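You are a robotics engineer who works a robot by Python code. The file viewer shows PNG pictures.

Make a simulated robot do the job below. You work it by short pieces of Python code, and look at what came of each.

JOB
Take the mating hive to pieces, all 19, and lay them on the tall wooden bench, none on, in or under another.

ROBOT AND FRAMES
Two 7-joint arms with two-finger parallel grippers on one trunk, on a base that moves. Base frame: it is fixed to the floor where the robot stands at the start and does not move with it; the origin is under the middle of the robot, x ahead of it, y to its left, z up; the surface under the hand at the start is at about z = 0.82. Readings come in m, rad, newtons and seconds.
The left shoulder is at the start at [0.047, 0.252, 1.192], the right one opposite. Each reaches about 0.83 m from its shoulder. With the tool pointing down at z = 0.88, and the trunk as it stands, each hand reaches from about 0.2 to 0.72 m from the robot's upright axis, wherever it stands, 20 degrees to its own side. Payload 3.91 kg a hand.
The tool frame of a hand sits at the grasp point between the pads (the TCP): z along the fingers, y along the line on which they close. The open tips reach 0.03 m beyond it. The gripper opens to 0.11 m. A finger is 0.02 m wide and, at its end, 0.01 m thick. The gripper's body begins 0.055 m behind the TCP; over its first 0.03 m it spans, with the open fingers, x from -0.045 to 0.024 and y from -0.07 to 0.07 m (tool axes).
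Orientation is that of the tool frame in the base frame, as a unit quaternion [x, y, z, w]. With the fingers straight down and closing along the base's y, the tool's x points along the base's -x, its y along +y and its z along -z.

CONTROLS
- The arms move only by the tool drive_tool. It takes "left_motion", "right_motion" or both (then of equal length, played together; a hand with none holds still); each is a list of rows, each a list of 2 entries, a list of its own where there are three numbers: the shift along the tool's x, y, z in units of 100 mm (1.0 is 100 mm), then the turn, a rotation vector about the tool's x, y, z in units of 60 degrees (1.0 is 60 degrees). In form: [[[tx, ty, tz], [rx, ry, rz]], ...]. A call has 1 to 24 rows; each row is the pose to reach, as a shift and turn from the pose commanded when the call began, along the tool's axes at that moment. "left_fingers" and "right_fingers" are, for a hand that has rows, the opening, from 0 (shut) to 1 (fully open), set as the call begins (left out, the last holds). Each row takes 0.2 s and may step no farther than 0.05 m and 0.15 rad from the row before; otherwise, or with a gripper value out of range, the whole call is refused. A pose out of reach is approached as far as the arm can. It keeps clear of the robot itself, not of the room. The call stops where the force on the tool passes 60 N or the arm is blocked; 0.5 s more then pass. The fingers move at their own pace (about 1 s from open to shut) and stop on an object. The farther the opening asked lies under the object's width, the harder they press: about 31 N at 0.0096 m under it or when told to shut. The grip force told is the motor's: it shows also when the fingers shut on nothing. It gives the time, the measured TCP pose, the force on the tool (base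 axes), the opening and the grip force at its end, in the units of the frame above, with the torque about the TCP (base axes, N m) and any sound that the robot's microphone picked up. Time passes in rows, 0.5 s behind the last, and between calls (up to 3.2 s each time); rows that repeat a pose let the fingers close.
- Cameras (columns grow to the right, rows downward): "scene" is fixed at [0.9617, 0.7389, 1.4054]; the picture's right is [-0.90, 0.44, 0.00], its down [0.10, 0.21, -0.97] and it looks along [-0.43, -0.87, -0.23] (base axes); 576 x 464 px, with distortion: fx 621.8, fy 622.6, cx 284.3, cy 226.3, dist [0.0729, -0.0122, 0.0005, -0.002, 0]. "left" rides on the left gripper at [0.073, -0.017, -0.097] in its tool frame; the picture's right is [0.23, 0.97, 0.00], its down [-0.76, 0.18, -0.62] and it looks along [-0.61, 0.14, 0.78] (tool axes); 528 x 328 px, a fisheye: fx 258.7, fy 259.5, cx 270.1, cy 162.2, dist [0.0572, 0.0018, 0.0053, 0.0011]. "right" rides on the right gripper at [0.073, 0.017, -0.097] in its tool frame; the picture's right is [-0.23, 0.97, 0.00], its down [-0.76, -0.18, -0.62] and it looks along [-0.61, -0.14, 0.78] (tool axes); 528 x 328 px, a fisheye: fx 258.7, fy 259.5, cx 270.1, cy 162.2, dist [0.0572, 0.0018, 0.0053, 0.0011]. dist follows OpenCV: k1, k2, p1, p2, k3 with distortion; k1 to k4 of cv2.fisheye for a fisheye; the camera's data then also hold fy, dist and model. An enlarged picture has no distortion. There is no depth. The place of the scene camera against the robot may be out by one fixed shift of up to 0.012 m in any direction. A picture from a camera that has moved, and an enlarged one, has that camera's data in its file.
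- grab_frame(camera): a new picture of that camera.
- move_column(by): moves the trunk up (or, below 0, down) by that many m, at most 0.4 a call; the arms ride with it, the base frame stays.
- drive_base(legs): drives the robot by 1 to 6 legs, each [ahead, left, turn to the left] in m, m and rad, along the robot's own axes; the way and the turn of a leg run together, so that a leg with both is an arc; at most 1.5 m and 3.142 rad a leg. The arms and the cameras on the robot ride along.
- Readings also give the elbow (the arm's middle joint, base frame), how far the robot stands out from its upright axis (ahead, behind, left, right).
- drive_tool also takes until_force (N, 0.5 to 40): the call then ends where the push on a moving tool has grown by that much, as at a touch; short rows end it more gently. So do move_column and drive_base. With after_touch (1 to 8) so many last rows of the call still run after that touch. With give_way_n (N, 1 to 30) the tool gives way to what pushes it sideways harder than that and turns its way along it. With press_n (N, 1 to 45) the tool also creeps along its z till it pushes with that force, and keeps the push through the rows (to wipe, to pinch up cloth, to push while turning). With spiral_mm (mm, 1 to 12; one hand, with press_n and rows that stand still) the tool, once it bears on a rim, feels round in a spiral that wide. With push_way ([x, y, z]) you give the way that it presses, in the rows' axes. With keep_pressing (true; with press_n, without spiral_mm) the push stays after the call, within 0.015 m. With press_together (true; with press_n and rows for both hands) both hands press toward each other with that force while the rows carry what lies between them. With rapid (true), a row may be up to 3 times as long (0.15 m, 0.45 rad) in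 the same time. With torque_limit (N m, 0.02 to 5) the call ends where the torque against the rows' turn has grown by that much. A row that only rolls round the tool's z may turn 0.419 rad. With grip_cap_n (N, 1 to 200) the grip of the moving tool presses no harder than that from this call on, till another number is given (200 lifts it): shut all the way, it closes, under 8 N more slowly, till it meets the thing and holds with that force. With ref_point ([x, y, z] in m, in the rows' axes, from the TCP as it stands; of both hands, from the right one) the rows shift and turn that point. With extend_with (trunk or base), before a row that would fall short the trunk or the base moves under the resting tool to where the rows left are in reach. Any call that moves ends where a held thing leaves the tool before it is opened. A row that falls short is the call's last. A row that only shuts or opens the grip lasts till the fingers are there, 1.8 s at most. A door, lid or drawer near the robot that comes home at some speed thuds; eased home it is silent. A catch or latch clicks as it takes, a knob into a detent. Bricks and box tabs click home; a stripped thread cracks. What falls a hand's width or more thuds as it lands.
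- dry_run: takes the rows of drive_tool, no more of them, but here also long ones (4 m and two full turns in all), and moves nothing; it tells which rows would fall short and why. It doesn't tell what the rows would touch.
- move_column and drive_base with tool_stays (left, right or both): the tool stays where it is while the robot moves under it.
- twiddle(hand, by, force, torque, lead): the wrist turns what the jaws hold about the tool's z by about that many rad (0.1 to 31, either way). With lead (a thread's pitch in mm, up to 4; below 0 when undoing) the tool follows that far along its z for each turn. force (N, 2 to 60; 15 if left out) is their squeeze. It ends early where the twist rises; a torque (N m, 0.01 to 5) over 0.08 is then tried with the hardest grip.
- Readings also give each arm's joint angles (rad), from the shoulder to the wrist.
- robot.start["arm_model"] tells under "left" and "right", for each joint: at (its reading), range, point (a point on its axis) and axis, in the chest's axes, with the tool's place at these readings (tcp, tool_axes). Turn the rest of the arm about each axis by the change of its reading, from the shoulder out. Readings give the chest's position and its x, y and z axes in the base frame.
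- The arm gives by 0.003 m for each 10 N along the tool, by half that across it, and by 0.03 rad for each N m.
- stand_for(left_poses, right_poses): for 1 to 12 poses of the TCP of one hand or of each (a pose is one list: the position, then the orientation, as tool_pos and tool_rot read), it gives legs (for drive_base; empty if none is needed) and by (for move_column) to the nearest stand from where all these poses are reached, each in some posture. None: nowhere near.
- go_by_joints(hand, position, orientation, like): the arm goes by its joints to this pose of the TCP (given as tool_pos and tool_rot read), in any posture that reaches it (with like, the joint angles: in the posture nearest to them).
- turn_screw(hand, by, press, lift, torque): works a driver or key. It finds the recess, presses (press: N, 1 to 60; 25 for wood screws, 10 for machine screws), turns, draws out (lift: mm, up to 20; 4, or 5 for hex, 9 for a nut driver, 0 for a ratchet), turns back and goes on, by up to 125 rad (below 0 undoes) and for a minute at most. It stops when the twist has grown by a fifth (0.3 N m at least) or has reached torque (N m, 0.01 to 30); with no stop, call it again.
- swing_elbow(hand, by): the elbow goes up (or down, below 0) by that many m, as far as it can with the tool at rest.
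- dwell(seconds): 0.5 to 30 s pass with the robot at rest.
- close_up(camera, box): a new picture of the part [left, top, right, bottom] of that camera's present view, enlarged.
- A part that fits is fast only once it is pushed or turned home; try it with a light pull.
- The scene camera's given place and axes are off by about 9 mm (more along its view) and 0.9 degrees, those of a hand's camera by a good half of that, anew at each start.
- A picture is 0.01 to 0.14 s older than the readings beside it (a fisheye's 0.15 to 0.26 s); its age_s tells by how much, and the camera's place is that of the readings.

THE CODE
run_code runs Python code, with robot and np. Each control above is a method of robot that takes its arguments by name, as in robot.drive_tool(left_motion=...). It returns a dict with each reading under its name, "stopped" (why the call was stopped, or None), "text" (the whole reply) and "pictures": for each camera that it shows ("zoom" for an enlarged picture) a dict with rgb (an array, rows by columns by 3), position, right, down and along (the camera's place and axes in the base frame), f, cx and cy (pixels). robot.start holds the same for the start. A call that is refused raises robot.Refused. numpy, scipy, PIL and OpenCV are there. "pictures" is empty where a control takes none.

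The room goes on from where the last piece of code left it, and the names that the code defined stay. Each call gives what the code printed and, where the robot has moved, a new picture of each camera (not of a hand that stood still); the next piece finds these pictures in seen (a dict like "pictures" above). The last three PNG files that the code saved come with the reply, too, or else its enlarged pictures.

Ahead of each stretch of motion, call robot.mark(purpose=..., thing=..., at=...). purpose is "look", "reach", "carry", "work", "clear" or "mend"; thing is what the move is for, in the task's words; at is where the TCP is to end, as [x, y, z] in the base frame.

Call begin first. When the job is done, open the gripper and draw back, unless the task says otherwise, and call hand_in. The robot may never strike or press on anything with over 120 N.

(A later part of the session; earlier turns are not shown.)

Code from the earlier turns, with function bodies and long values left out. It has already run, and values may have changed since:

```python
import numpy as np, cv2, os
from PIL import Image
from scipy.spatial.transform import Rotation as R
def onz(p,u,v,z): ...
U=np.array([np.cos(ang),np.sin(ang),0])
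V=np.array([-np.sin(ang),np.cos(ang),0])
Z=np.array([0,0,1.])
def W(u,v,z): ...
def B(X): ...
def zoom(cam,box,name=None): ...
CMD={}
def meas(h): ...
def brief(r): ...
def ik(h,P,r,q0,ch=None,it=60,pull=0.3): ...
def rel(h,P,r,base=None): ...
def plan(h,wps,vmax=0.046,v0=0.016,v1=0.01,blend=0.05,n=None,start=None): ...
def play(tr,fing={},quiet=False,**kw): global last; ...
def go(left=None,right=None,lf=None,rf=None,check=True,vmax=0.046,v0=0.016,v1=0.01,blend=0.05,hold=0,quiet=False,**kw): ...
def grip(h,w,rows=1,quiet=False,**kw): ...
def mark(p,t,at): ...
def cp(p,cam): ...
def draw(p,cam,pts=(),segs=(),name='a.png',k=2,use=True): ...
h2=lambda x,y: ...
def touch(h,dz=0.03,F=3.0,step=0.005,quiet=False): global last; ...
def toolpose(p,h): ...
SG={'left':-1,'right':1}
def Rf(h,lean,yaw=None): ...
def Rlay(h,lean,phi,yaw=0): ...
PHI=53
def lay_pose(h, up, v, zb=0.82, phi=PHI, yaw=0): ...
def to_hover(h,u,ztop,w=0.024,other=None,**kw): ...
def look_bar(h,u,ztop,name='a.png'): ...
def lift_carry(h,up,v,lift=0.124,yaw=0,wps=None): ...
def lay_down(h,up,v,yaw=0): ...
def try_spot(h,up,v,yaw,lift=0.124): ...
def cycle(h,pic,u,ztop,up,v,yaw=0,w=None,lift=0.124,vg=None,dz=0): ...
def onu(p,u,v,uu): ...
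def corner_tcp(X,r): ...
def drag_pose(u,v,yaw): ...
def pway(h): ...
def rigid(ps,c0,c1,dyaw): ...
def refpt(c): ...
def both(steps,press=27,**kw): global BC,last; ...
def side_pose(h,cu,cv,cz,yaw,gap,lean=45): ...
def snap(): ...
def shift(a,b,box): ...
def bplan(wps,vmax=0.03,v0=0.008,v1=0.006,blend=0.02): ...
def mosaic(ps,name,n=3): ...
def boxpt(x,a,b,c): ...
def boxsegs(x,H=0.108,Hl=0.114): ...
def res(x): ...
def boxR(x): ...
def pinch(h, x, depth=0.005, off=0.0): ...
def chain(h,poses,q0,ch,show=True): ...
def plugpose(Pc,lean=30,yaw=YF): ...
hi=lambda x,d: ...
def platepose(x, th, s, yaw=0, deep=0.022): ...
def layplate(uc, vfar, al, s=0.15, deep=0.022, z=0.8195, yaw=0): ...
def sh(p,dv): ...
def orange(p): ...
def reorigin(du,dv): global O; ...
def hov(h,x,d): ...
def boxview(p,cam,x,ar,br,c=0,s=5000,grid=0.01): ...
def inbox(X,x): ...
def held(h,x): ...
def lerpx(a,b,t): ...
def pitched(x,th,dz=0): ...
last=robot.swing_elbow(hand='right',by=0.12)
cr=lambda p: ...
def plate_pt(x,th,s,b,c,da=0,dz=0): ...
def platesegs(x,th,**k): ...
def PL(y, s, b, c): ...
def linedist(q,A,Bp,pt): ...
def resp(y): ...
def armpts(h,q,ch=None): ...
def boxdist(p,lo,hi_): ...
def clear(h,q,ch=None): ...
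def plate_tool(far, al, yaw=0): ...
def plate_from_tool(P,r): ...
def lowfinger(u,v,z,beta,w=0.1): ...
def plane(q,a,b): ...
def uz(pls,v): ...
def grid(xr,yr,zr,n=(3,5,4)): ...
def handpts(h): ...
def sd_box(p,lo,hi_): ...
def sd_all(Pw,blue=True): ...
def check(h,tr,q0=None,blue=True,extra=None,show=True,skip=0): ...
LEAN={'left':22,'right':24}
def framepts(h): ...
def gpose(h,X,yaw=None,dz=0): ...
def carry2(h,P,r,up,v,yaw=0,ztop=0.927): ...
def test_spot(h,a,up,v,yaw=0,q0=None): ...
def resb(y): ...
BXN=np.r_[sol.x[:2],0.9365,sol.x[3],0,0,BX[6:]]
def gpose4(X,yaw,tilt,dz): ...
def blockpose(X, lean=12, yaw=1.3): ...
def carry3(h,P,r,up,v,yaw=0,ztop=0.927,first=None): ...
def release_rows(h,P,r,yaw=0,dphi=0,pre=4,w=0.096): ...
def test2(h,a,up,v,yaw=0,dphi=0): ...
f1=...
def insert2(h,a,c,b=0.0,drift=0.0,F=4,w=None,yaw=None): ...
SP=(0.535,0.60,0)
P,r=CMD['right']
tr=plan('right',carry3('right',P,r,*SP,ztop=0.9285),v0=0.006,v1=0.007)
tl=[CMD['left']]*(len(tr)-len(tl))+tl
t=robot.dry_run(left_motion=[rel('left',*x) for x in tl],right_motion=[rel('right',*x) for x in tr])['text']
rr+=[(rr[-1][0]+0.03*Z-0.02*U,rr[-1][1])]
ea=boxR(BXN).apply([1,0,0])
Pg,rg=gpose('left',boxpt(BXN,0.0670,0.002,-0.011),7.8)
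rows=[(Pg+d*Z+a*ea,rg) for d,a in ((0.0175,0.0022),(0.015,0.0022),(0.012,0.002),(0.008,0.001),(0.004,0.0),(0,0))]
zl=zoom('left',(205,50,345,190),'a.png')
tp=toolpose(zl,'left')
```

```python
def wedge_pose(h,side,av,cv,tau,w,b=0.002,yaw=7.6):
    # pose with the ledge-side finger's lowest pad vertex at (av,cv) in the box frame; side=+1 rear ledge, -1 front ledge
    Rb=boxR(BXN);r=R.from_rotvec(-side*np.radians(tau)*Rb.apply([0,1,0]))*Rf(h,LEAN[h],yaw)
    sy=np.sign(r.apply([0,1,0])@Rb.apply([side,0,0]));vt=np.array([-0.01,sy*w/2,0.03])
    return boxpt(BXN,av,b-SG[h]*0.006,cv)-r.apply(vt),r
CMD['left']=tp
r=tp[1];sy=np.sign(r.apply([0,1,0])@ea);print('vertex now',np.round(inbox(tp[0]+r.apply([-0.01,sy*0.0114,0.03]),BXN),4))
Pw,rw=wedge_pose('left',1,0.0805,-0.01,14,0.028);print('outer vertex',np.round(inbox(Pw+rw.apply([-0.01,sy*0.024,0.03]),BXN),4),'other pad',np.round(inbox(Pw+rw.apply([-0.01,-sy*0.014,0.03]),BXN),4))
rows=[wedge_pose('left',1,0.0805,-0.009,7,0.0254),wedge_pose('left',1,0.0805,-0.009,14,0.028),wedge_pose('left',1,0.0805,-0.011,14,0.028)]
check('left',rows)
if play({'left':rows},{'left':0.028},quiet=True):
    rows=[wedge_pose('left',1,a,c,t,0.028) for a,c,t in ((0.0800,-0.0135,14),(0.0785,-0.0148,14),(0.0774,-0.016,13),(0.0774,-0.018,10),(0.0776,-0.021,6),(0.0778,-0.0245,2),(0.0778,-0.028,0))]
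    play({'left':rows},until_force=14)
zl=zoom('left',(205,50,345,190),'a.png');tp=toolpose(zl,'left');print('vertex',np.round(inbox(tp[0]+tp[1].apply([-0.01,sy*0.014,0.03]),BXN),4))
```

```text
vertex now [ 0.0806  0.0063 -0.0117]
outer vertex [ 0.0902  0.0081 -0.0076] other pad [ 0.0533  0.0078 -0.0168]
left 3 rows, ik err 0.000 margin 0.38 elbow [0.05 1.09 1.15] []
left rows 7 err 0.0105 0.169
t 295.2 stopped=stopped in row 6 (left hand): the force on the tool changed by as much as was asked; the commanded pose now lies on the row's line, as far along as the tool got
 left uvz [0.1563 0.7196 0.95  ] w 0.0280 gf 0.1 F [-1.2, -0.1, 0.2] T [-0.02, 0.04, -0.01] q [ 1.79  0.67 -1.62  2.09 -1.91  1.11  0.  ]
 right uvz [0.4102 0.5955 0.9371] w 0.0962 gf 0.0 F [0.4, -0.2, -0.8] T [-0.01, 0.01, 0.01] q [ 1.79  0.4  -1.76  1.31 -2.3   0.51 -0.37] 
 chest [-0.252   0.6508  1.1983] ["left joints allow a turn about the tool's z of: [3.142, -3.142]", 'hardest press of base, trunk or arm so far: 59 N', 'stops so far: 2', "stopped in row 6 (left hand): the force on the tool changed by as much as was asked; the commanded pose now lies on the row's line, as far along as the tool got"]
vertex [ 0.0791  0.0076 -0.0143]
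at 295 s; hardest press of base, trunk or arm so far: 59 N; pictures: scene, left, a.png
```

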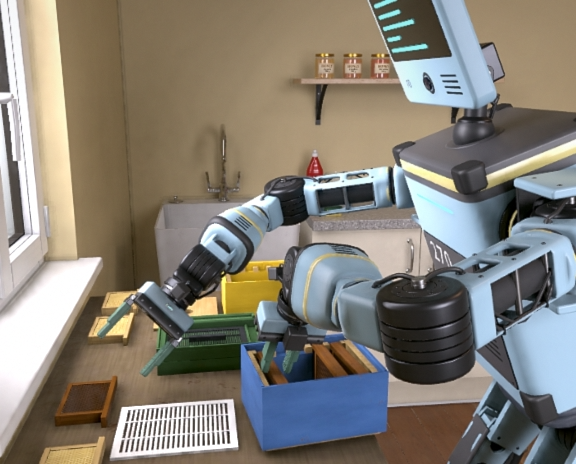

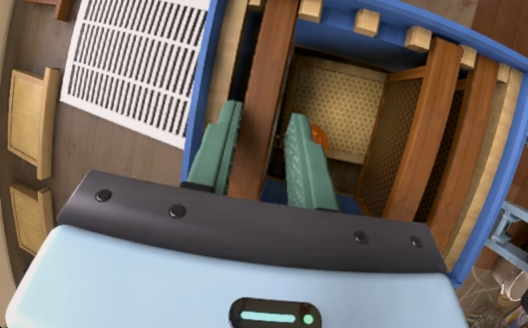

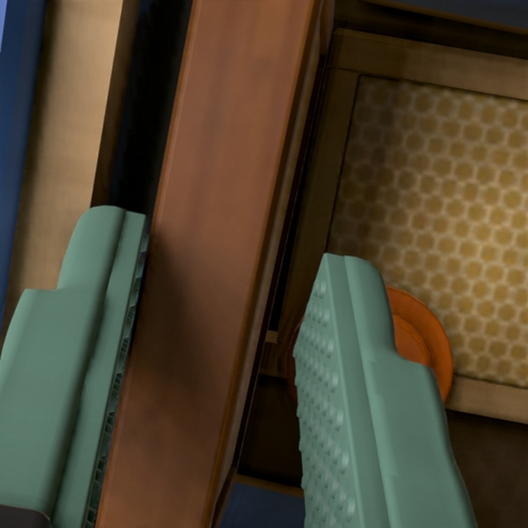

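```python
print(last['text'][-900:])
zl2_=zoom('left',(165,0,385,220));Image.fromarray(boxview(zl2_,'left',BXN,(0.04,0.115),(-0.09,0.07),c=-0.0115,s=8000)).save('a.png')
zs28=zoom('scene',(235,325,305,381));draw(zs28,'scene',name='b.png')
print(np.degrees((tp[1]*Rf('left',22,7.6).inv()).as_rotvec()@boxR(BXN).as_matrix()))
print('outer vertex',np.round(inbox(tp[0]+tp[1].apply([-0.01,sy*0.024,0.03]),BXN),4))
```

```text
eft_elbow: [0.5454, 0.2488, 1.1504]
right_tool_pos: [0.7346, -0.3315, 0.9371]
right_tool_rot: [0.677, 0.589, 0.388, 0.212]
right_ft_force: [0.4, -0.2, -0.8]
right_ft_torque: [-0.01, 0.01, 0.01]
right_width: 0.0962
right_finger_force: 0.0
right_joint angles: [1.789, 0.396, -1.765, 1.309, -2.304, 0.511, -0.374]
right_elbow: [0.3275, -0.5084, 1.1381]
left joints allow a turn about the tool's z of: [3.142, -3.142]
trunk travel left (down, up): [-0.449, 0.066]
robot x, y, heading: [0.0952, -0.0559, -0.33]
stands out: [0.752, 0.28, 0.5, 0.427]
chest position: [0.1255, -0.066, 1.1983]
chest axes: [[0.8843, -0.3021, -0.3561], [0.3232, 0.9463, 0.0], [0.337, -0.1151, 0.9344]]
hardest press of base, trunk or arm so far: 59 N
stops so far: 2
stopped in row 6 (left hand): the force on the tool changed by as much as was asked; the commanded pose now lies on the row's line, as far along as the tool got
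[-0.5053 -9.8046 -0.1114]
outer vertex [ 0.089   0.0076 -0.0126]
at 295 s; hardest press of base, trunk or arm so far: 59 N; pictures: a.png, b.png
```

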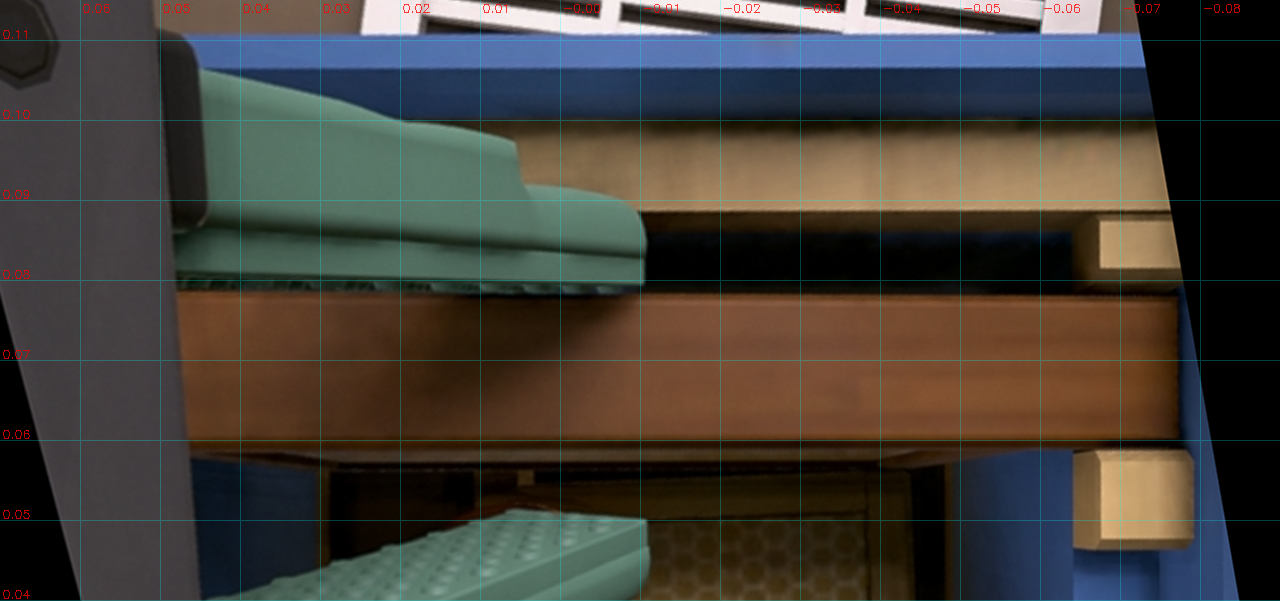

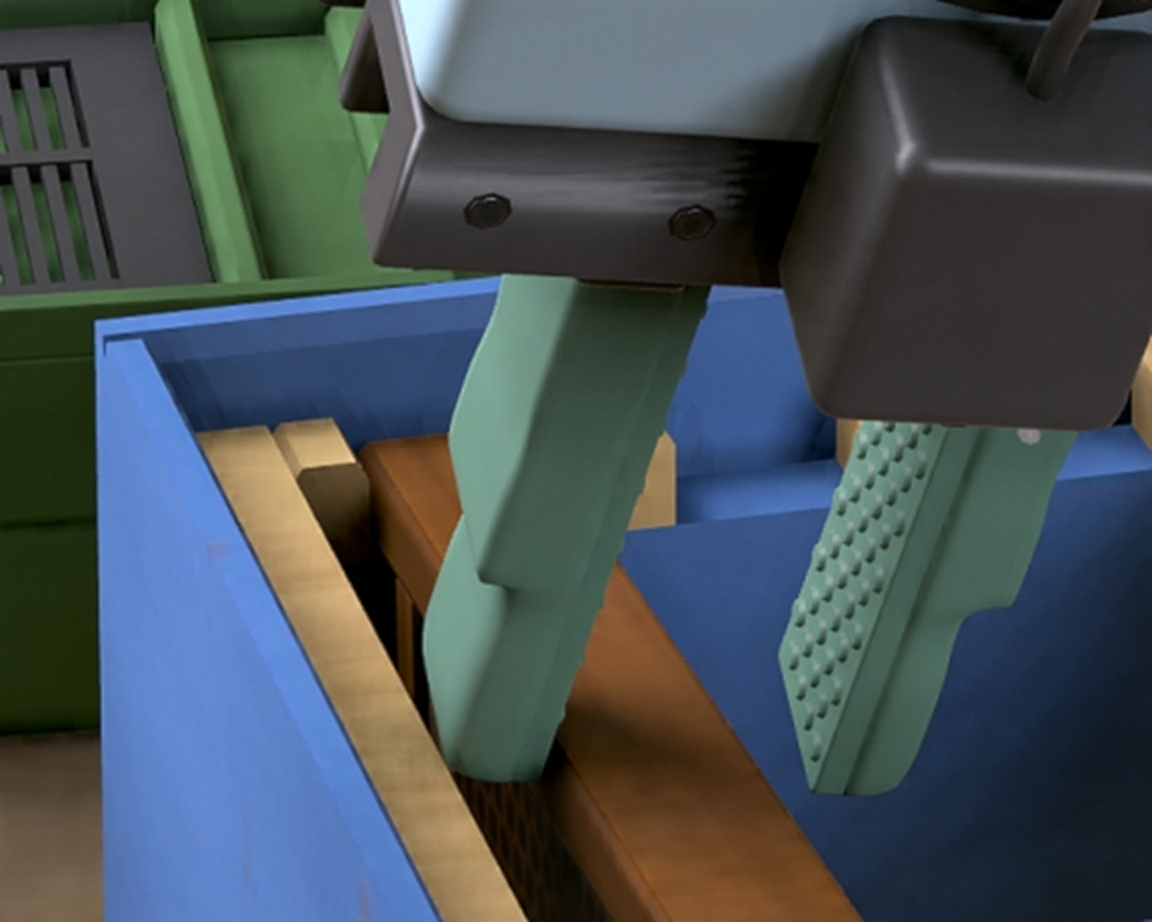

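```python
CMD['left']=tp
rows=[wedge_pose('left',1,a,c,t,0.028) for a,c,t in ((0.0778,-0.014,9),(0.0770,-0.014,8),(0.0770,-0.016,7),(0.0772,-0.019,5),(0.0775,-0.022,3),(0.0778,-0.025,1),(0.0778,-0.028,0))]
play({'left':rows},until_force=14)
zl=zoom('left',(205,50,345,190),'a.png');tp=toolpose(zl,'left');print('vertex',np.round(inbox(tp[0]+tp[1].apply([-0.01,sy*0.014,0.03]),BXN),4))
```

```text
left rows 7 err 0.0019 0.010
t 297.1 stopped=None
 left uvz [0.1606 0.7209 0.9399] w 0.0282 gf 0.0 F [-0.4, 1.3, 1.4] T [0.01, -0.01, -0.02] q [ 1.76  0.65 -1.6   1.96 -1.69  1.12 -0.13]
 right uvz [0.4102 0.5956 0.9369] w 0.0962 gf 0.1 F [-0.3, -0.4, 0.1] T [-0.01, -0.01, -0.02] q [ 1.79  0.4  -1.77  1.31 -2.3   0.51 -0.37] 
 chest [-0.2518  0.6509  1.1984] ["left joints allow a turn about the tool's z of: [2.793, -3.142]", 'hardest press of base, trunk or arm so far: 59 N', 'stops so far: 2']
vertex [ 0.0787  0.0078 -0.0287]
at 297 s; hardest press of base, trunk or arm so far: 59 N; pictures: scene, left, a.png
```

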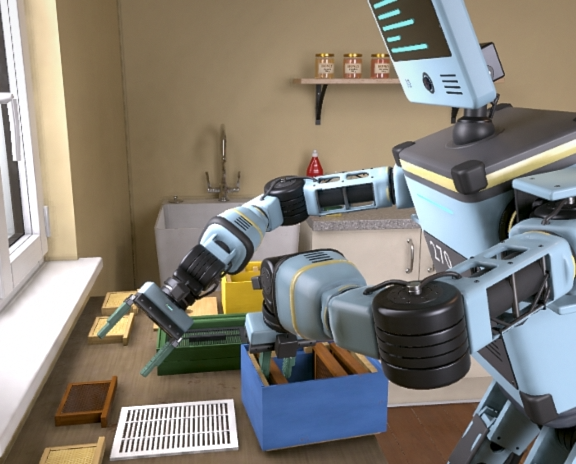

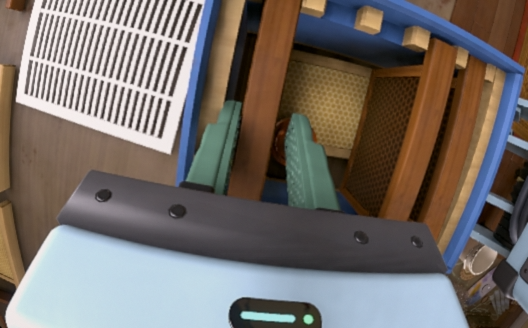

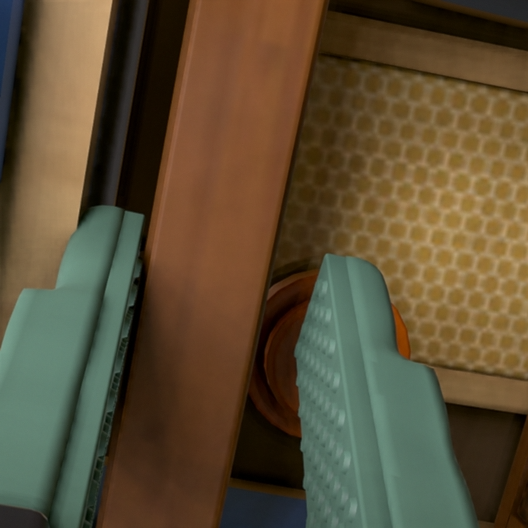

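```python
CMD['left']=tp;Pg,rg=gpose('left',boxpt(BXN,0.0688,0.002,-0.011),7.5);print('shift',np.round(boxR(BXN).inv().apply(Pg-tp[0]),4))
play({'left':[((tp[0]+Pg)/2,rg),(Pg,rg),(Pg,rg)]},{'left':0},grip_cap_n=4)
pr=seen.get('left') if False else None
q=cp(f1,'left');print('roof far-left eave corner, by assumed z',[np.round(B(onz(q,*h2(973,928),z)),3) for z in (0.855,0.865,0.875)])
zl=zoom('left',(205,50,345,190),'a.png')
```

```text
shift [ 0.0039 -0.0002  0.0001]
left rows 3 err 0.0017 0.004
t 297.9 stopped=None
 left uvz [0.1645 0.7209 0.9407] w 0.0197 gf 3.2 F [-0.4, 0.4, 1.3] T [0.02, 0.04, -0.04] q [ 1.77  0.65 -1.6   1.95 -1.69  1.13 -0.14]
 right uvz [0.4106 0.5955 0.9368] w 0.0962 gf 0.1 F [-0.2, -0.7, -0.4] T [0.0, 0.03, 0.0] q [ 1.79  0.4  -1.77  1.31 -2.3   0.51 -0.37] 
 chest [-0.2515  0.6509  1.1985] ["left joints allow a turn about the tool's z of: [2.793, -3.142]", 'hardest press of base, trunk or arm so far: 59 N', 'stops so far: 2']
roof far-left eave corner, by assumed z [array([0.224, 1.235, 0.855]), array([0.231, 1.227, 0.865]), array([0.237, 1.218, 0.875])]
at 298 s; hardest press of base, trunk or arm so far: 59 N; pictures: scene, left, a.png
```

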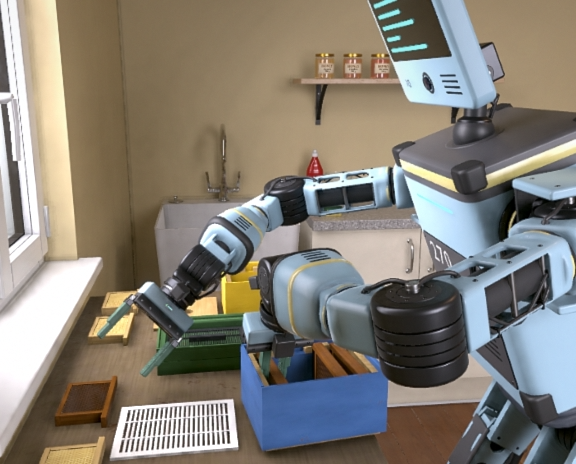

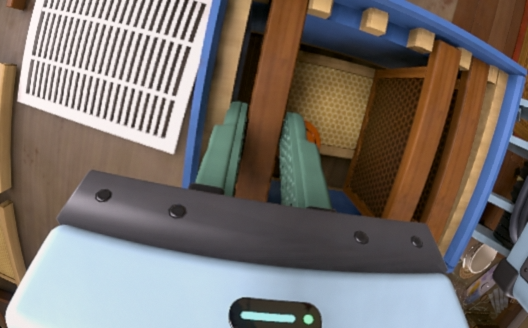

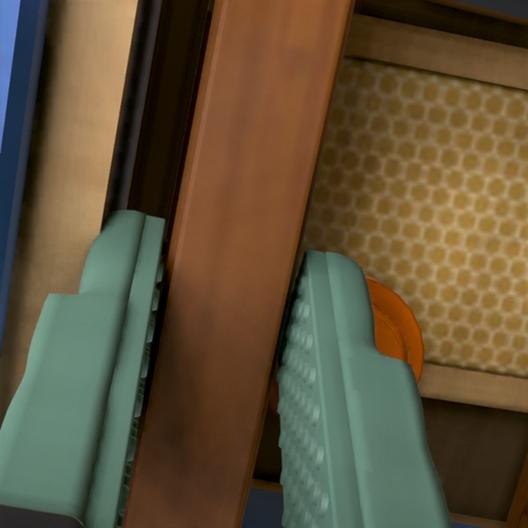

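```python
grip('left',0,quiet=True,grip_cap_n=200);print(last['left_width'],last['left_finger_force'])
SP=(0.419,1.045,5);P,r=CMD['left']
tl=plan('left',carry3('left',P,r,*SP,ztop=0.9255,first=(P+0.026*Z-0.0005*ea,r)),v0=0.005,v1=0.007)
q=check('left',tl,extra=framepts('left'),skip=6);check('left',release_rows('left',*lay_pose('left',SP[0],SP[1],0.82,PHI,SP[2]),SP[2],8,pre=1),q)
t=robot.dry_run(left_motion=[rel('left',*x) for x in tl])['text'];print(t)
mark('carry','frame of the mating hive',tl[-1][0])
if last['left_finger_force']>25 and 'every row' in t and play({'left':tl},quiet=True):
    b=touch('left',0.02,3,step=0.004,quiet=True);print(b,'frame touch at',B(meas('left')[0])-B(lay_pose('left',*SP[:2],yaw=SP[2])[0]),last['left_width'])
```

```text
0.0188 30.8
left 16 rows, ik err 0.000 margin 0.54 elbow [-0.08  1.19  1.12] ['load/bench 0.012@15', 'hand/roof 0.021@15']
left 6 rows, ik err 0.000 margin 0.91 elbow [-0.09  1.2   1.13] ['hand/roof 0.013@3']
every row is in reach
True frame touch at [-0.0016  0.0002  0.0011] 0.0188
at 303 s; hardest press of base, trunk or arm so far: 59 N; pictures: scene, left
```

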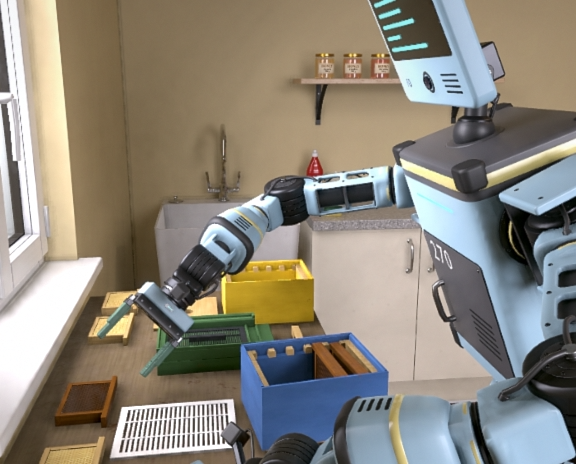

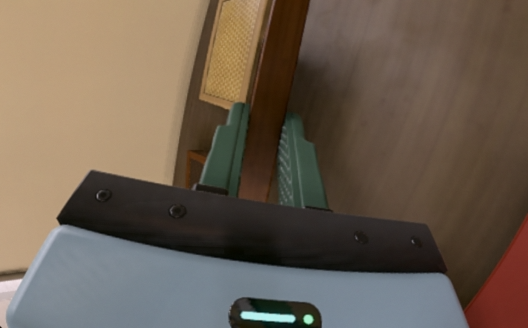

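```python
rl=release_rows('left',*CMD['left'],yaw=SP[2],dphi=8)
mark('clear','frame of the mating hive',rl[-1][0])
if play({'left':rl},{'left':0.096},quiet=True):
    f2=zoom('left',(0,0,528,328))
    Pg,rg=gpose('left',boxpt(BXN,-0.0355,0,-0.008))
    wl=[(W(0.27,0.98,1.0),Rlay('left',22,25,6),0.05),(Pg+0.075*Z+0.05*V+0.015*U,rg,0.04),(Pg+0.034*Z,rg)]
    check('left',plan('left',wl))
    mark('reach','frame of the mating hive',Pg)
    go(left=wl,lf=0.025,v0=0.025,v1=0.008)
    zl=zoom('left',(165,0,385,220));Image.fromarray(boxview(zl,'left',BXN,(-0.115,0.0),(-0.1,0.1),c=-0.009,s=6000)).save('a.png');draw(f2,'left',name='b.png')
    CMD['left']=toolpose(zl,'left');print('tip',np.round(inbox(CMD['left'][0]+CMD['left'][1].apply([0,0,.03]),BXN),4))
```

```text
left 13 rows, ik err 0.000 margin 0.19 elbow [0.05 1.08 1.15] []
left rows 13 err 0.0019 0.004
t 309.4 stopped=None
 left uvz [0.0612 0.7063 0.9766] w 0.0253 gf 0.0 F [1.1, 0.2, -0.7] T [0.01, 0.01, -0.01] q [ 1.8   0.66 -1.58  2.31 -1.79  1.2   0.22]
 right uvz [0.4099 0.5956 0.9364] w 0.0962 gf 0.0 F [-0.3, 0.3, -0.1] T [-0.01, 0.01, -0.01] q [ 1.78  0.39 -1.77  1.3  -2.3   0.51 -0.37] 
 chest [-0.2518  0.6518  1.198 ] ["left joints allow a turn about the tool's z of: [3.316, -2.793]", 'hardest press of base, trunk or arm so far: 59 N', 'stops so far: 2']
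tip [-0.0368 -0.0029  0.0139]
at 309 s; hardest press of base, trunk or arm so far: 59 N; pictures: scene, left, a.png, b.png
```

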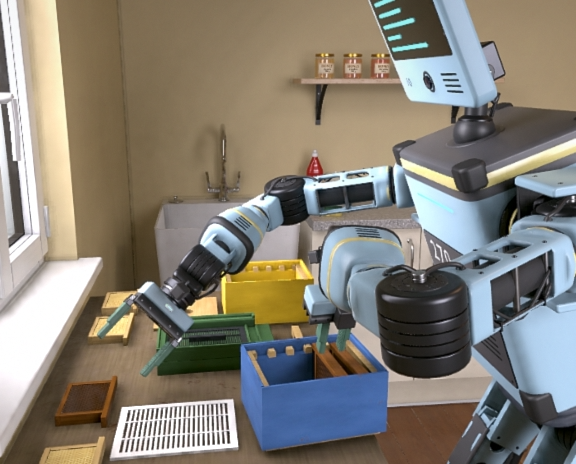

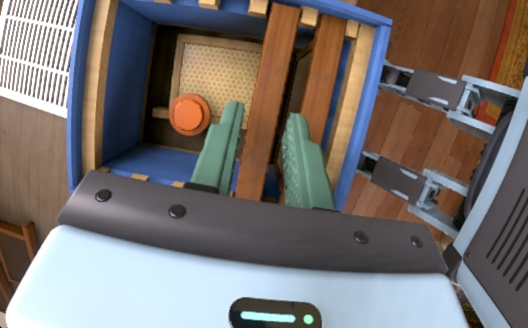

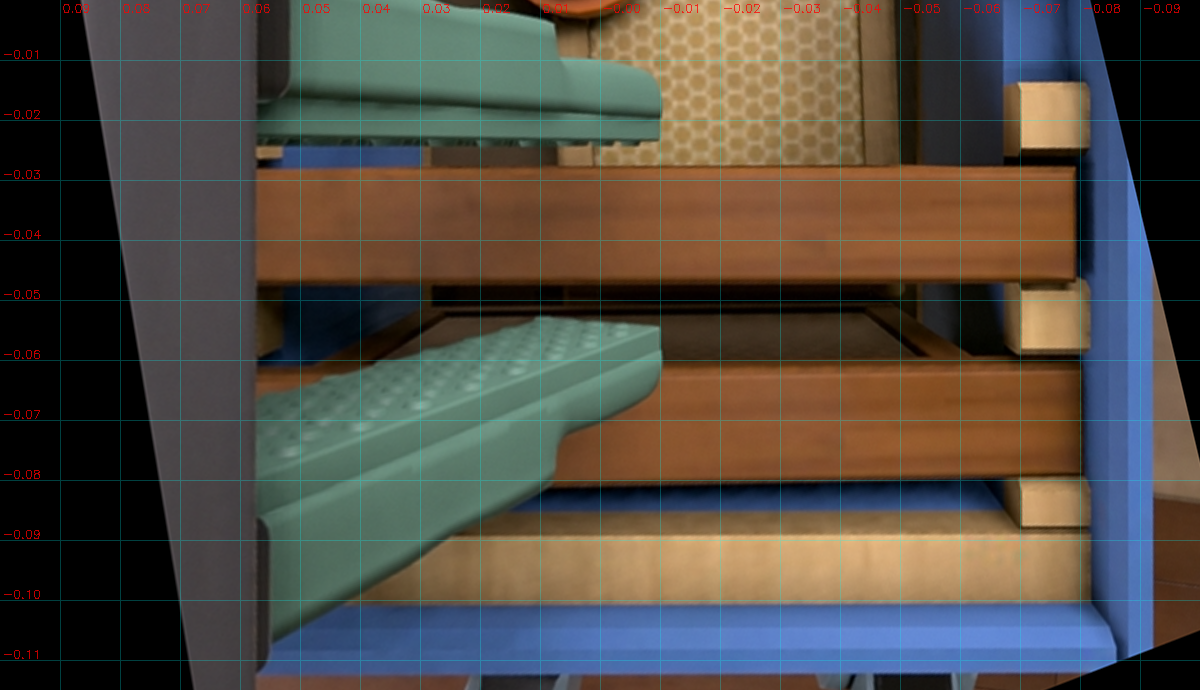

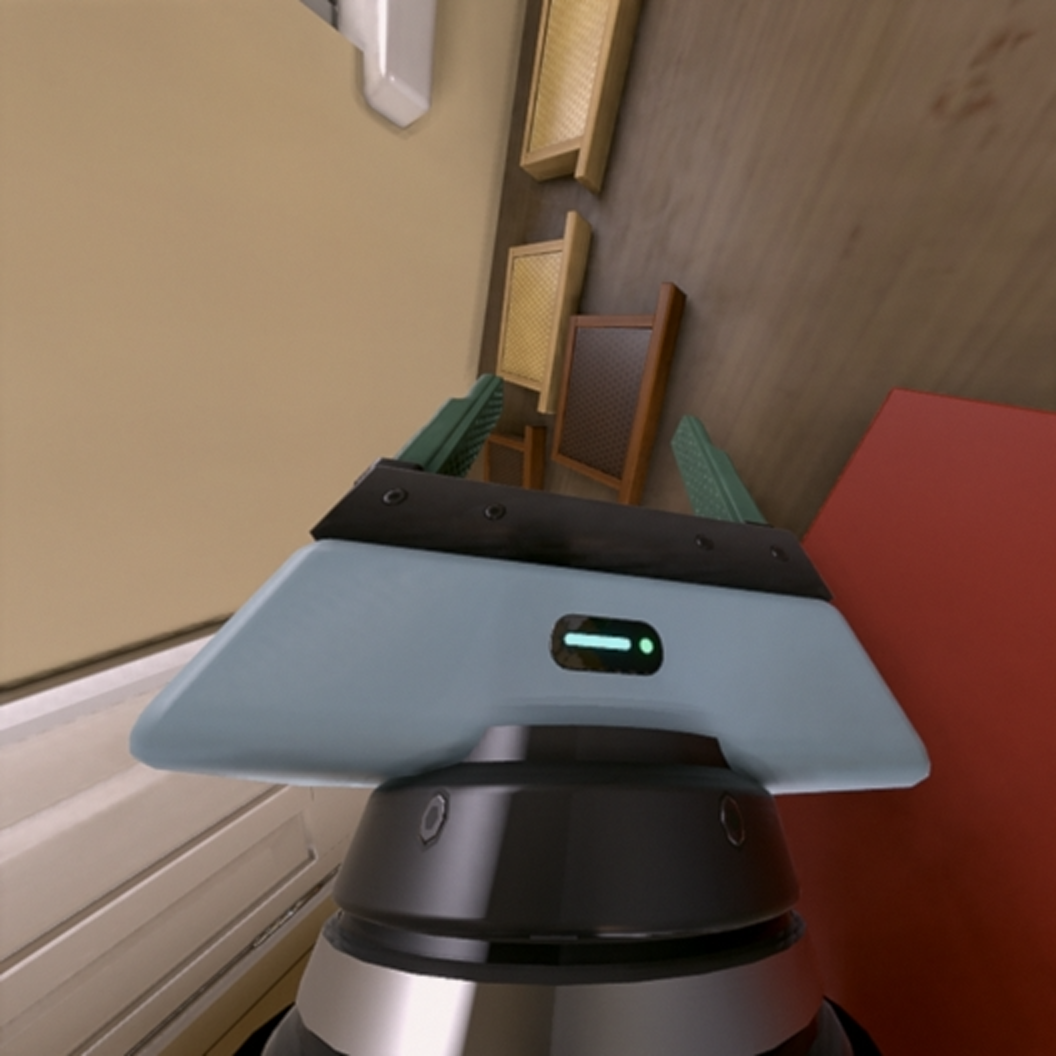

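```python
ok=insert2('left',-0.0366,-0.0075,b=-0.002,F=5)
if ok:
    grip('left',0,quiet=True);print(last['left_width'],last['left_finger_force'],last['left_ft_force'])
    SP=(0.427,0.868,0);P,r=CMD['left']
    tl=plan('left',carry3('left',P,r,*SP,ztop=0.929),v0=0.005,v1=0.007)
    q=check('left',tl,extra=framepts('left'),skip=6)
    t=robot.dry_run(left_motion=[rel('left',*x) for x in tl])['text'];print(t)
    mark('carry','frame of the mating hive',tl[-1][0])
    if 0.017<last['left_width']<0.021 and 'every row' in t and play({'left':tl},quiet=True):
        b=touch('left',0.02,3,step=0.004,quiet=True);print(b,'frame touch at',B(meas('left')[0])-B(lay_pose('left',*SP[:2],yaw=SP[2])[0]),last['left_width'])
```

```text
0.019 30.4 [0.1, -0.3, 0.2]
left 16 rows, ik err 0.000 margin 0.20 elbow [-0.02  1.14  1.08] ['load/bench 0.012@15', 'load/blue 0.018@7']
every row is in reach
True frame touch at [0.0013 0.0012 0.0007] 0.019
at 317 s; hardest press of base, trunk or arm so far: 59 N; pictures: scene, left
```

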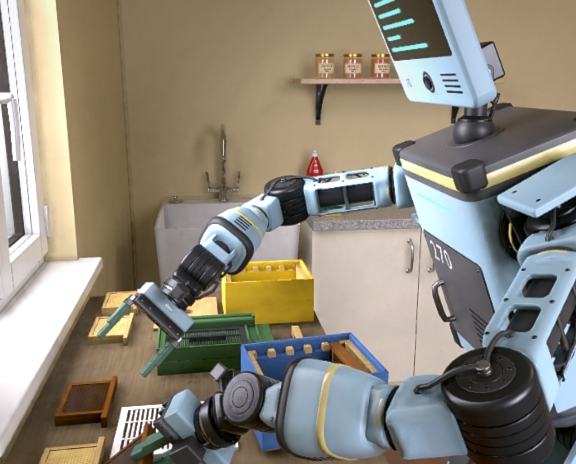

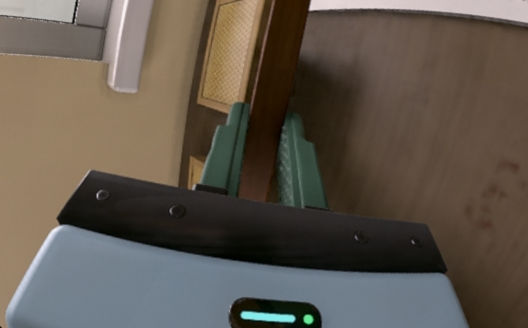

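```python
rl=release_rows('left',*CMD['left'],yaw=0,dphi=5)
mark('clear','frame of the mating hive',rl[-1][0])
if play({'left':rl},{'left':0.096},quiet=True):
    f3=zoom('left',(0,0,528,328))
    Pw,rw=wedge_pose('left',-1,-0.083,0.006,12,0.028,b=-0.004)
    wl=[(W(0.24,0.87,1.0),Rlay('left',22,18,4),0.05),(Pw+0.045*Z+0.03*V+0.02*U,rw,0.03),(Pw,rw)]
    check('left',plan('left',wl))
    mark('reach','frame of the mating hive',Pw-0.034*Z)
    go(left=wl,lf=0.028,v0=0.025,v1=0.008)
    zl=zoom('left',(165,0,385,220));Image.fromarray(boxview(zl,'left',BXN,(-0.115,-0.04),(-0.095,0.07),c=-0.0115,s=8000)).save('a.png');draw(f3,'left',name='b.png')
    tp=CMD['left']=toolpose(zl,'left');sy=np.sign(tp[1].apply([0,1,0])@(-ea));print('vertex',np.round(inbox(tp[0]+tp[1].apply([-0.01,sy*0.014,0.03]),BXN),4),'cam',inbox(zl['position'],BXN))
```

```text
left 13 rows, ik err 0.000 margin 0.24 elbow [0.05 1.08 1.13] []
left rows 12 err 0.0023 0.009
t 322.7 stopped=None
 left uvz [0.0328 0.6976 0.97  ] w 0.0282 gf 0.1 F [-0.2, 0.9, 0.2] T [-0.03, 0.01, 0.0] q [ 1.72  0.65 -1.52  2.28 -1.63  1.21  0.2 ]
 right uvz [0.4097 0.5957 0.9362] w 0.0962 gf 0.0 F [-0.1, -0.4, 1.0] T [0.02, 0.0, 0.01] q [ 1.78  0.39 -1.77  1.3  -2.3   0.51 -0.37] 
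 chest [-0.2519  0.6517  1.1981] ["left joints allow a turn about the tool's z of: [3.142, -2.793]", 'hardest press of base, trunk or arm so far: 59 N', 'stops so far: 2']
vertex [-0.0847  0.001   0.0043] cam [-0.0245 -0.0285  0.1443]
at 323 s; hardest press of base, trunk or arm so far: 59 N; pictures: scene, left, a.png, b.png
```

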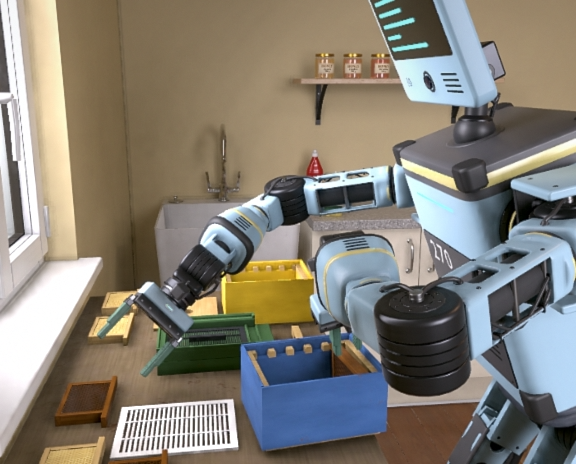

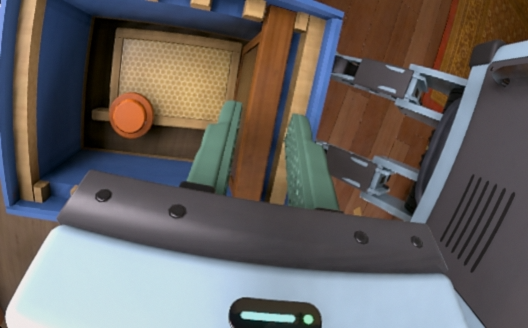

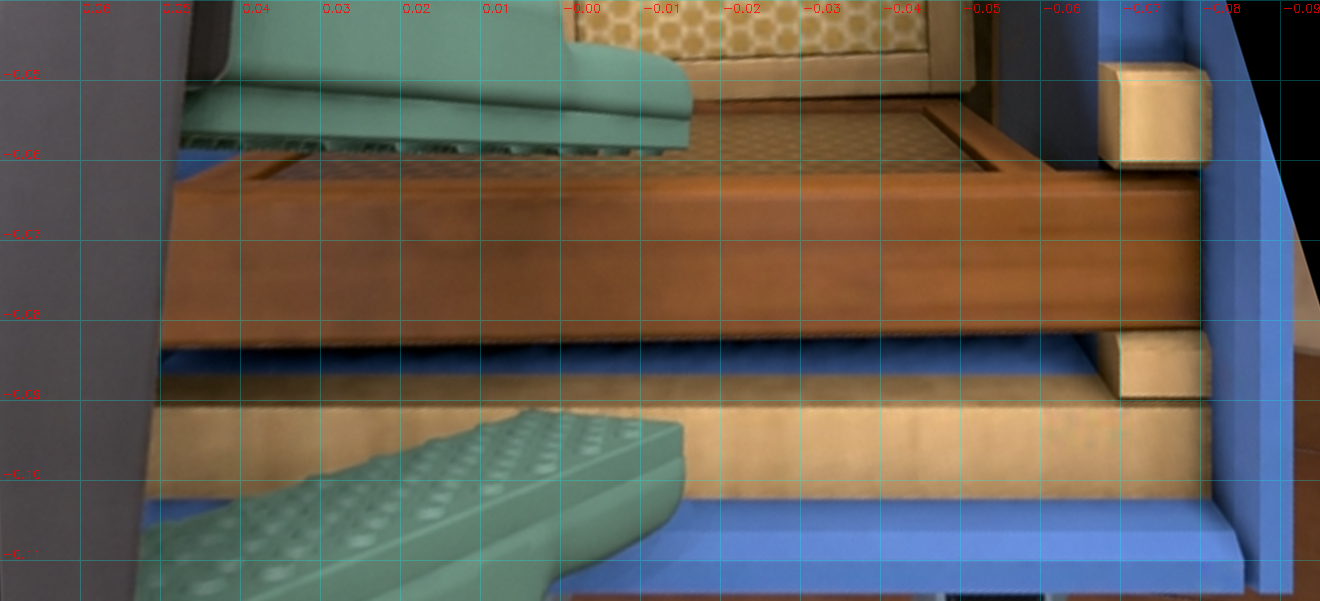

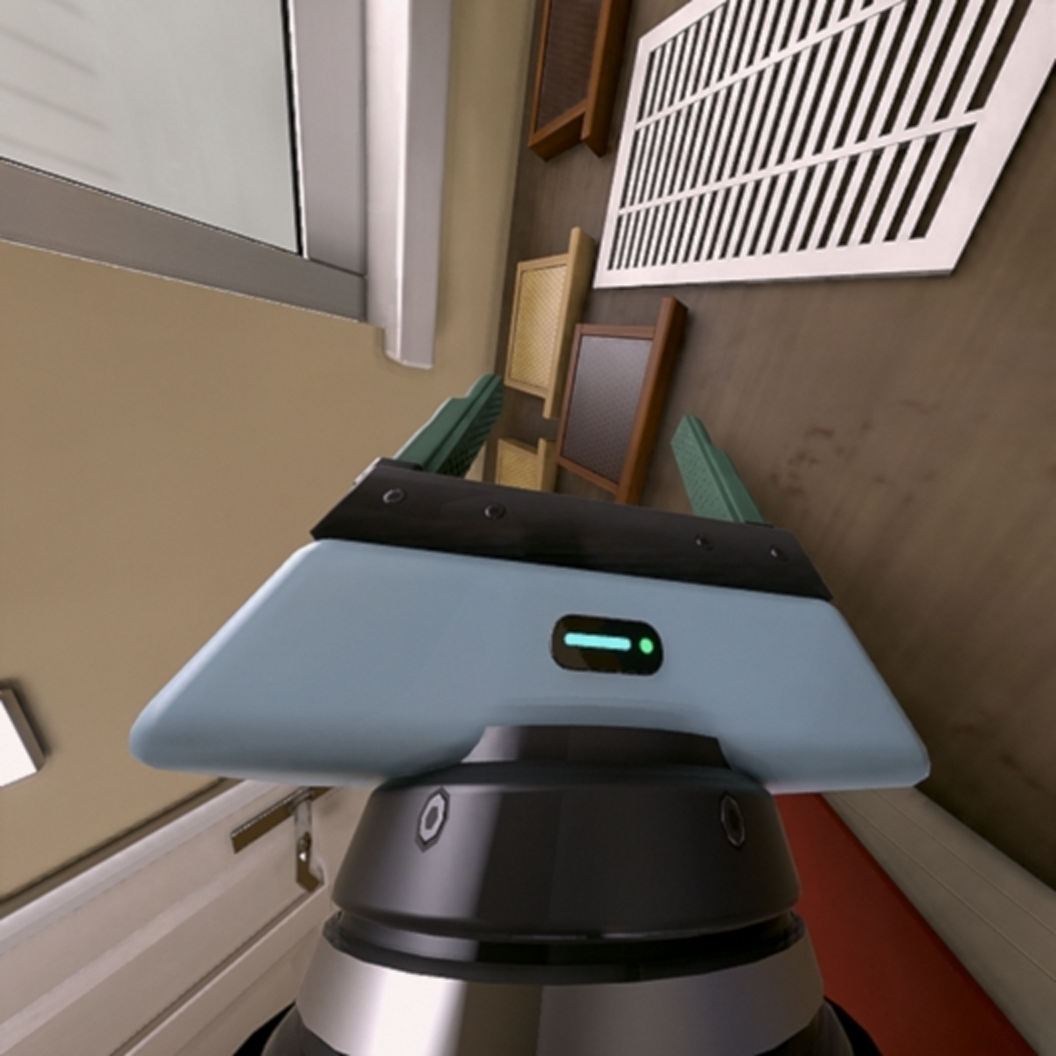

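```python
rows=[wedge_pose('left',-1,a,c,t,0.028,b=-0.004) for a,c,t in ((-0.0836,-0.002,12),(-0.0836,-0.008,12),(-0.0836,-0.0118,12),(-0.0825,-0.0128,12),(-0.0803,-0.0132,11),(-0.0790,-0.0135,9),(-0.0790,-0.0135,8),(-0.0790,-0.016,7),(-0.0793,-0.019,5),(-0.0796,-0.022,3),(-0.080,-0.025,1),(-0.080,-0.0275,0))]
mark('reach','frame of the mating hive',rows[-1][0])
ok=play({'left':rows},until_force=14)
zl=zoom('left',(205,50,345,190),'a.png');tp=toolpose(zl,'left');print('vertex',np.round(inbox(tp[0]+tp[1].apply([-0.01,sy*0.014,0.03]),BXN),4))
zl2_=zoom('left',(165,0,385,220));Image.fromarray(boxview(zl2_,'left',BXN,(-0.115,-0.04),(-0.095,0.07),c=-0.0115,s=8000)).save('b.png')
```

```text
left rows 12 err 0.0028 0.012
t 325.6 stopped=None
 left uvz [0.0325 0.6996 0.9413] w 0.0280 gf 0.0 F [1.8, -1.1, 1.1] T [-0.01, 0.01, 0.0] q [ 1.67  0.64 -1.6   2.37 -1.96  1.22  0.32]
 right uvz [0.4099 0.5956 0.9362] w 0.0962 gf 0.0 F [-0.1, -0.1, 1.0] T [0.03, 0.01, -0.01] q [ 1.78  0.39 -1.77  1.3  -2.3   0.51 -0.37] 
 chest [-0.2517  0.6517  1.1981] ["left joints allow a turn about the tool's z of: [4.189, -3.142]", 'hardest press of base, trunk or arm so far: 59 N', 'stops so far: 2']
vertex [-0.0802  0.0036 -0.025 ]
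at 326 s; hardest press of base, trunk or arm so far: 59 N; pictures: scene, left, a.png, b.png
```

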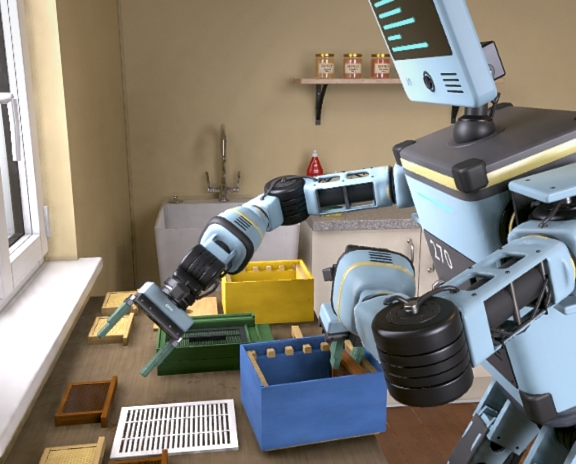

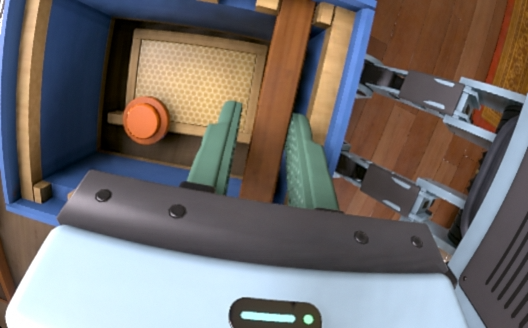

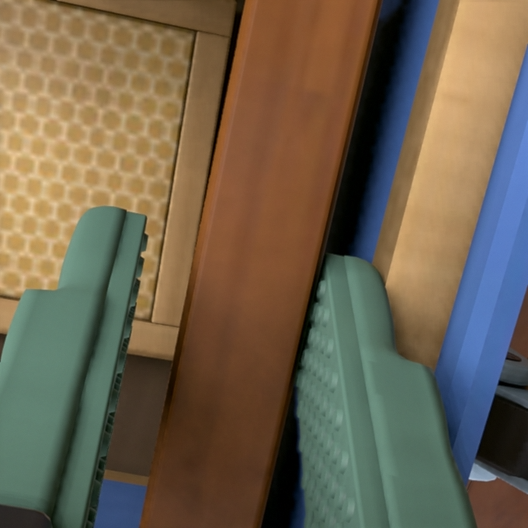

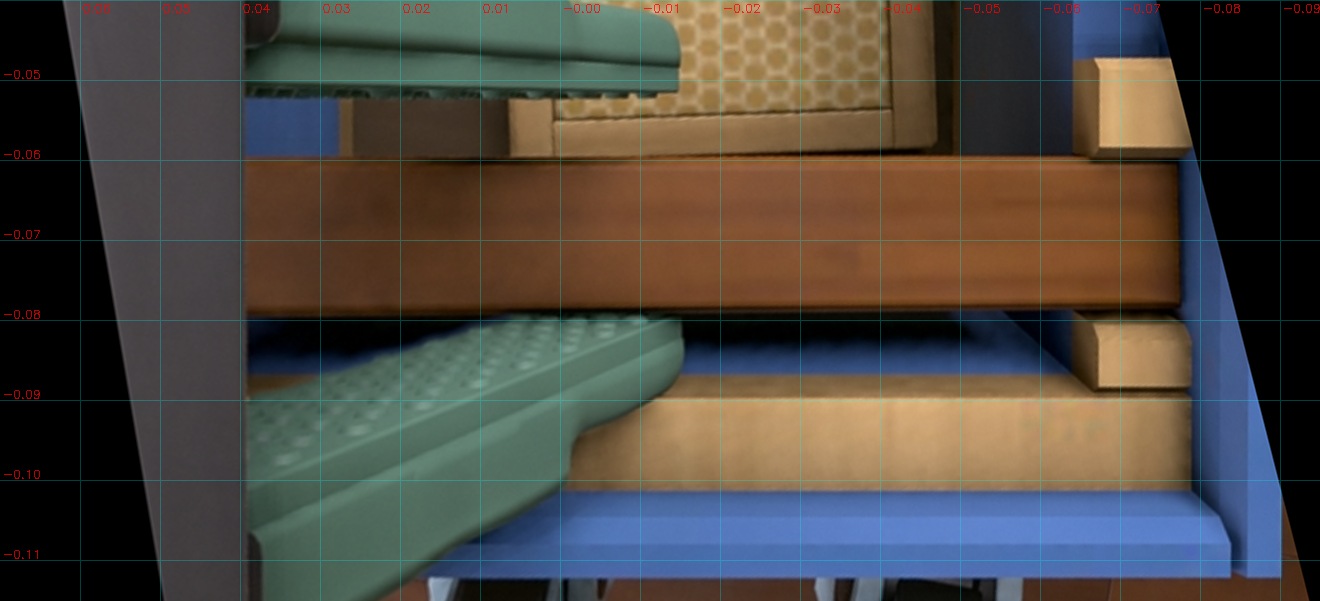

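```python
CMD['left']=tp;Pg,rg=gpose('left',boxpt(BXN,-0.0700,-0.002,-0.0105),7.5);print('shift',np.round(boxR(BXN).inv().apply(Pg-tp[0]),4))
play({'left':[((tp[0]+Pg)/2,rg),(Pg,rg),(Pg,rg)]},{'left':0},grip_cap_n=4,quiet=True)
grip('left',0,quiet=True,grip_cap_n=200);print(last['left_width'],last['left_finger_force'],last['left_ft_force'])
q=cp(f3,'left');print('L3 lug',np.round(B(onz(q,*h2(688,308),0.8195)),3),np.round(B(onz(q,*h2(674,297),0.8385)),3),'far corners',np.round(B(onz(q,*h2(577,323),0.837)),3),np.round(B(onz(q,*h2(557,460),0.837)),3))
SP=(0.326,0.878,0);P,r=CMD['left']
top=np.r_[P[:2],P[2]+1.046-0.926]+0.004*ea
wl=[(P+0.026*Z+0.0005*ea,r,0.01),(top,r,0.014),(W(0.11,0.86,1.058),Rlay('left',22,14,4),0.06),lay_pose('left',SP[0]-0.012,SP[1]+0.005,0.92,46,0)+(0.04,),lay_pose('left',SP[0],SP[1],0.831,PHI,0)]
tl=plan('left',wl,v0=0.005,v1=0.007)
q=check('left',tl,extra=framepts('left'),skip=6);print(q);q=check('left',release_rows('left',*lay_pose('left',SP[0],SP[1],0.82,PHI,SP[2]),SP[2],8,pre=1),q);print(q)
print(robot.dry_run(left_motion=[rel('left',*x) for x in tl+release_rows('left',*lay_pose('left',SP[0],SP[1],0.82,PHI,SP[2]),SP[2],8,pre=1)][:24])['text'])
```

```text
shift [-0.0041 -0.0002 -0.0029]
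0.0192 30.7 [-0.4, 0.2, 2.8]
L3 lug [0.344 0.791 0.82 ] [0.344 0.791 0.838] far corners [0.429 0.808 0.837] [0.424 0.924 0.837]
left 16 rows, ik err 0.000 margin 0.04 elbow [-0.08  1.18  1.09] ['load/blue 0.012@8', 'load/bench 0.012@15']
[ 1.3261  1.0867 -1.4381  2.0157 -2.8232  0.5703 -0.2681]
left 6 rows, ik err 0.000 margin 0.00 elbow [-0.08  1.19  1.11] ['wrist/roof 0.024@0', 'forearm/roof 0.026@0', 'hand/roof 0.026@0']
[ 1.4324  1.1353 -1.5129  2.1007 -2.5849  0.6449 -0.3532]
every row is in reach
at 327 s; hardest press of base, trunk or arm so far: 59 N; pictures: scene, left
```

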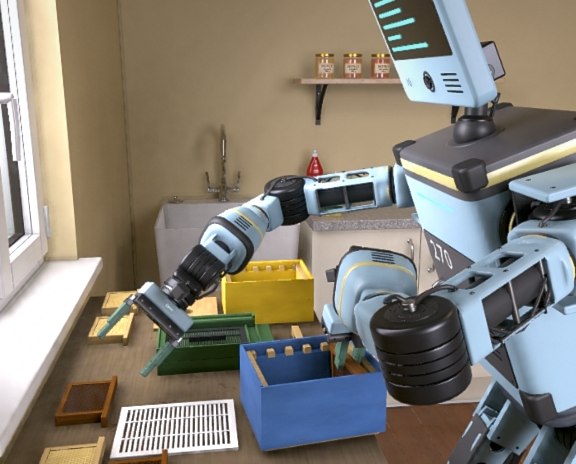

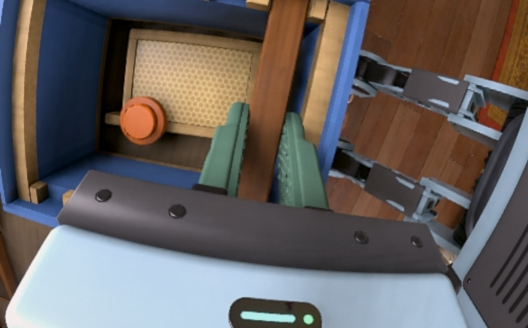

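```python
Pl,rl_=lay_pose('left',0.326,0.878,0.82,53,0)
q0=np.array([1.3261,1.0867,-1.4381,2.0157,-2.8232,0.5703,-0.2681])
for d in (-0.3,-0.15,0,0.15,0.3):
    qq=q0.copy();qq[2]+=d;qq[0]-=0.8*d;qq,e,m,el=ik('left',Pl,rl_,qq,pull=0);print(d,np.round(qq,2),'%.3f'%e,np.round(B(el),2));check('left',[(Pl,rl_)],qq)
for phi in (50,47):
    P_,r_=lay_pose('left',0.326,0.878,0.82,phi,0);qq=check('left',[(P_,r_)],q0);y=r_.apply([0,1,0]);nl=y if y[2]<0 else -y
    print(phi,np.round(qq,2),'lower pad tip',np.round(B(P_+0.03*r_.apply([0,0,1])+0.048*nl),4))
y=rl_.apply([0,1,0]);nl=y if y[2]<0 else -y;print(53,np.round(B(Pl+0.03*rl_.apply([0,0,1])+0.048*nl),4))
```

```text
-0.3 [ 1.31  1.08 -1.45  1.99 -2.86  0.55 -0.24] 0.000 [-0.08  1.18  1.09]
left 1 rows, ik err 0.000 margin 0.00 elbow [-0.08  1.18  1.09] ['wrist/roof 0.024@0', 'forearm/roof 0.026@0', 'hand/roof 0.026@0']
-0.15 [ 1.31  1.08 -1.45  1.99 -2.86  0.55 -0.24] 0.000 [-0.08  1.18  1.09]
left 1 rows, ik err 0.000 margin 0.00 elbow [-0.08  1.18  1.09] ['wrist/roof 0.024@0', 'forearm/roof 0.026@0', 'hand/roof 0.026@0']
0 [ 1.3   1.08 -1.43  1.99 -2.86  0.56 -0.25] 0.000 [-0.08  1.18  1.09]
left 1 rows, ik err 0.000 margin 0.00 elbow [-0.08  1.18  1.09] ['wrist/roof 0.024@0', 'forearm/roof 0.026@0', 'hand/roof 0.026@0']
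0.15 [ 1.22  1.07 -1.33  1.99 -2.82  0.57 -0.33] 0.000 [-0.09  1.18  1.07]
left 1 rows, ik err 0.000 margin 0.05 elbow [-0.09  1.18  1.07] ['wrist/roof 0.024@0', 'forearm/roof 0.026@0', 'hand/roof 0.026@0']
0.3 [ 1.14  1.06 -1.23  1.99 -2.78  0.58 -0.41] 0.000 [-0.09  1.18  1.06]
left 1 rows, ik err 0.000 margin 0.08 elbow [-0.09  1.18  1.06] ['wrist/roof 0.024@0', 'forearm/roof 0.026@0', 'hand/roof 0.026@0']
left 1 rows, ik err 0.000 margin 0.14 elbow [-0.07  1.18  1.09] []
50 [ 1.37  1.07 -1.48  1.98 -2.72  0.57 -0.32] lower pad tip [0.2444 0.8744 0.8382]
left 1 rows, ik err 0.000 margin 0.27 elbow [-0.07  1.18  1.1 ] []
47 [ 1.44  1.06 -1.52  1.97 -2.59  0.58 -0.38] lower pad tip [0.2455 0.8744 0.8424]
53 [0.2436 0.8744 0.8339]
at 327 s; hardest press of base, trunk or arm so far: 59 N; pictures: none, as the robot has not moved
```

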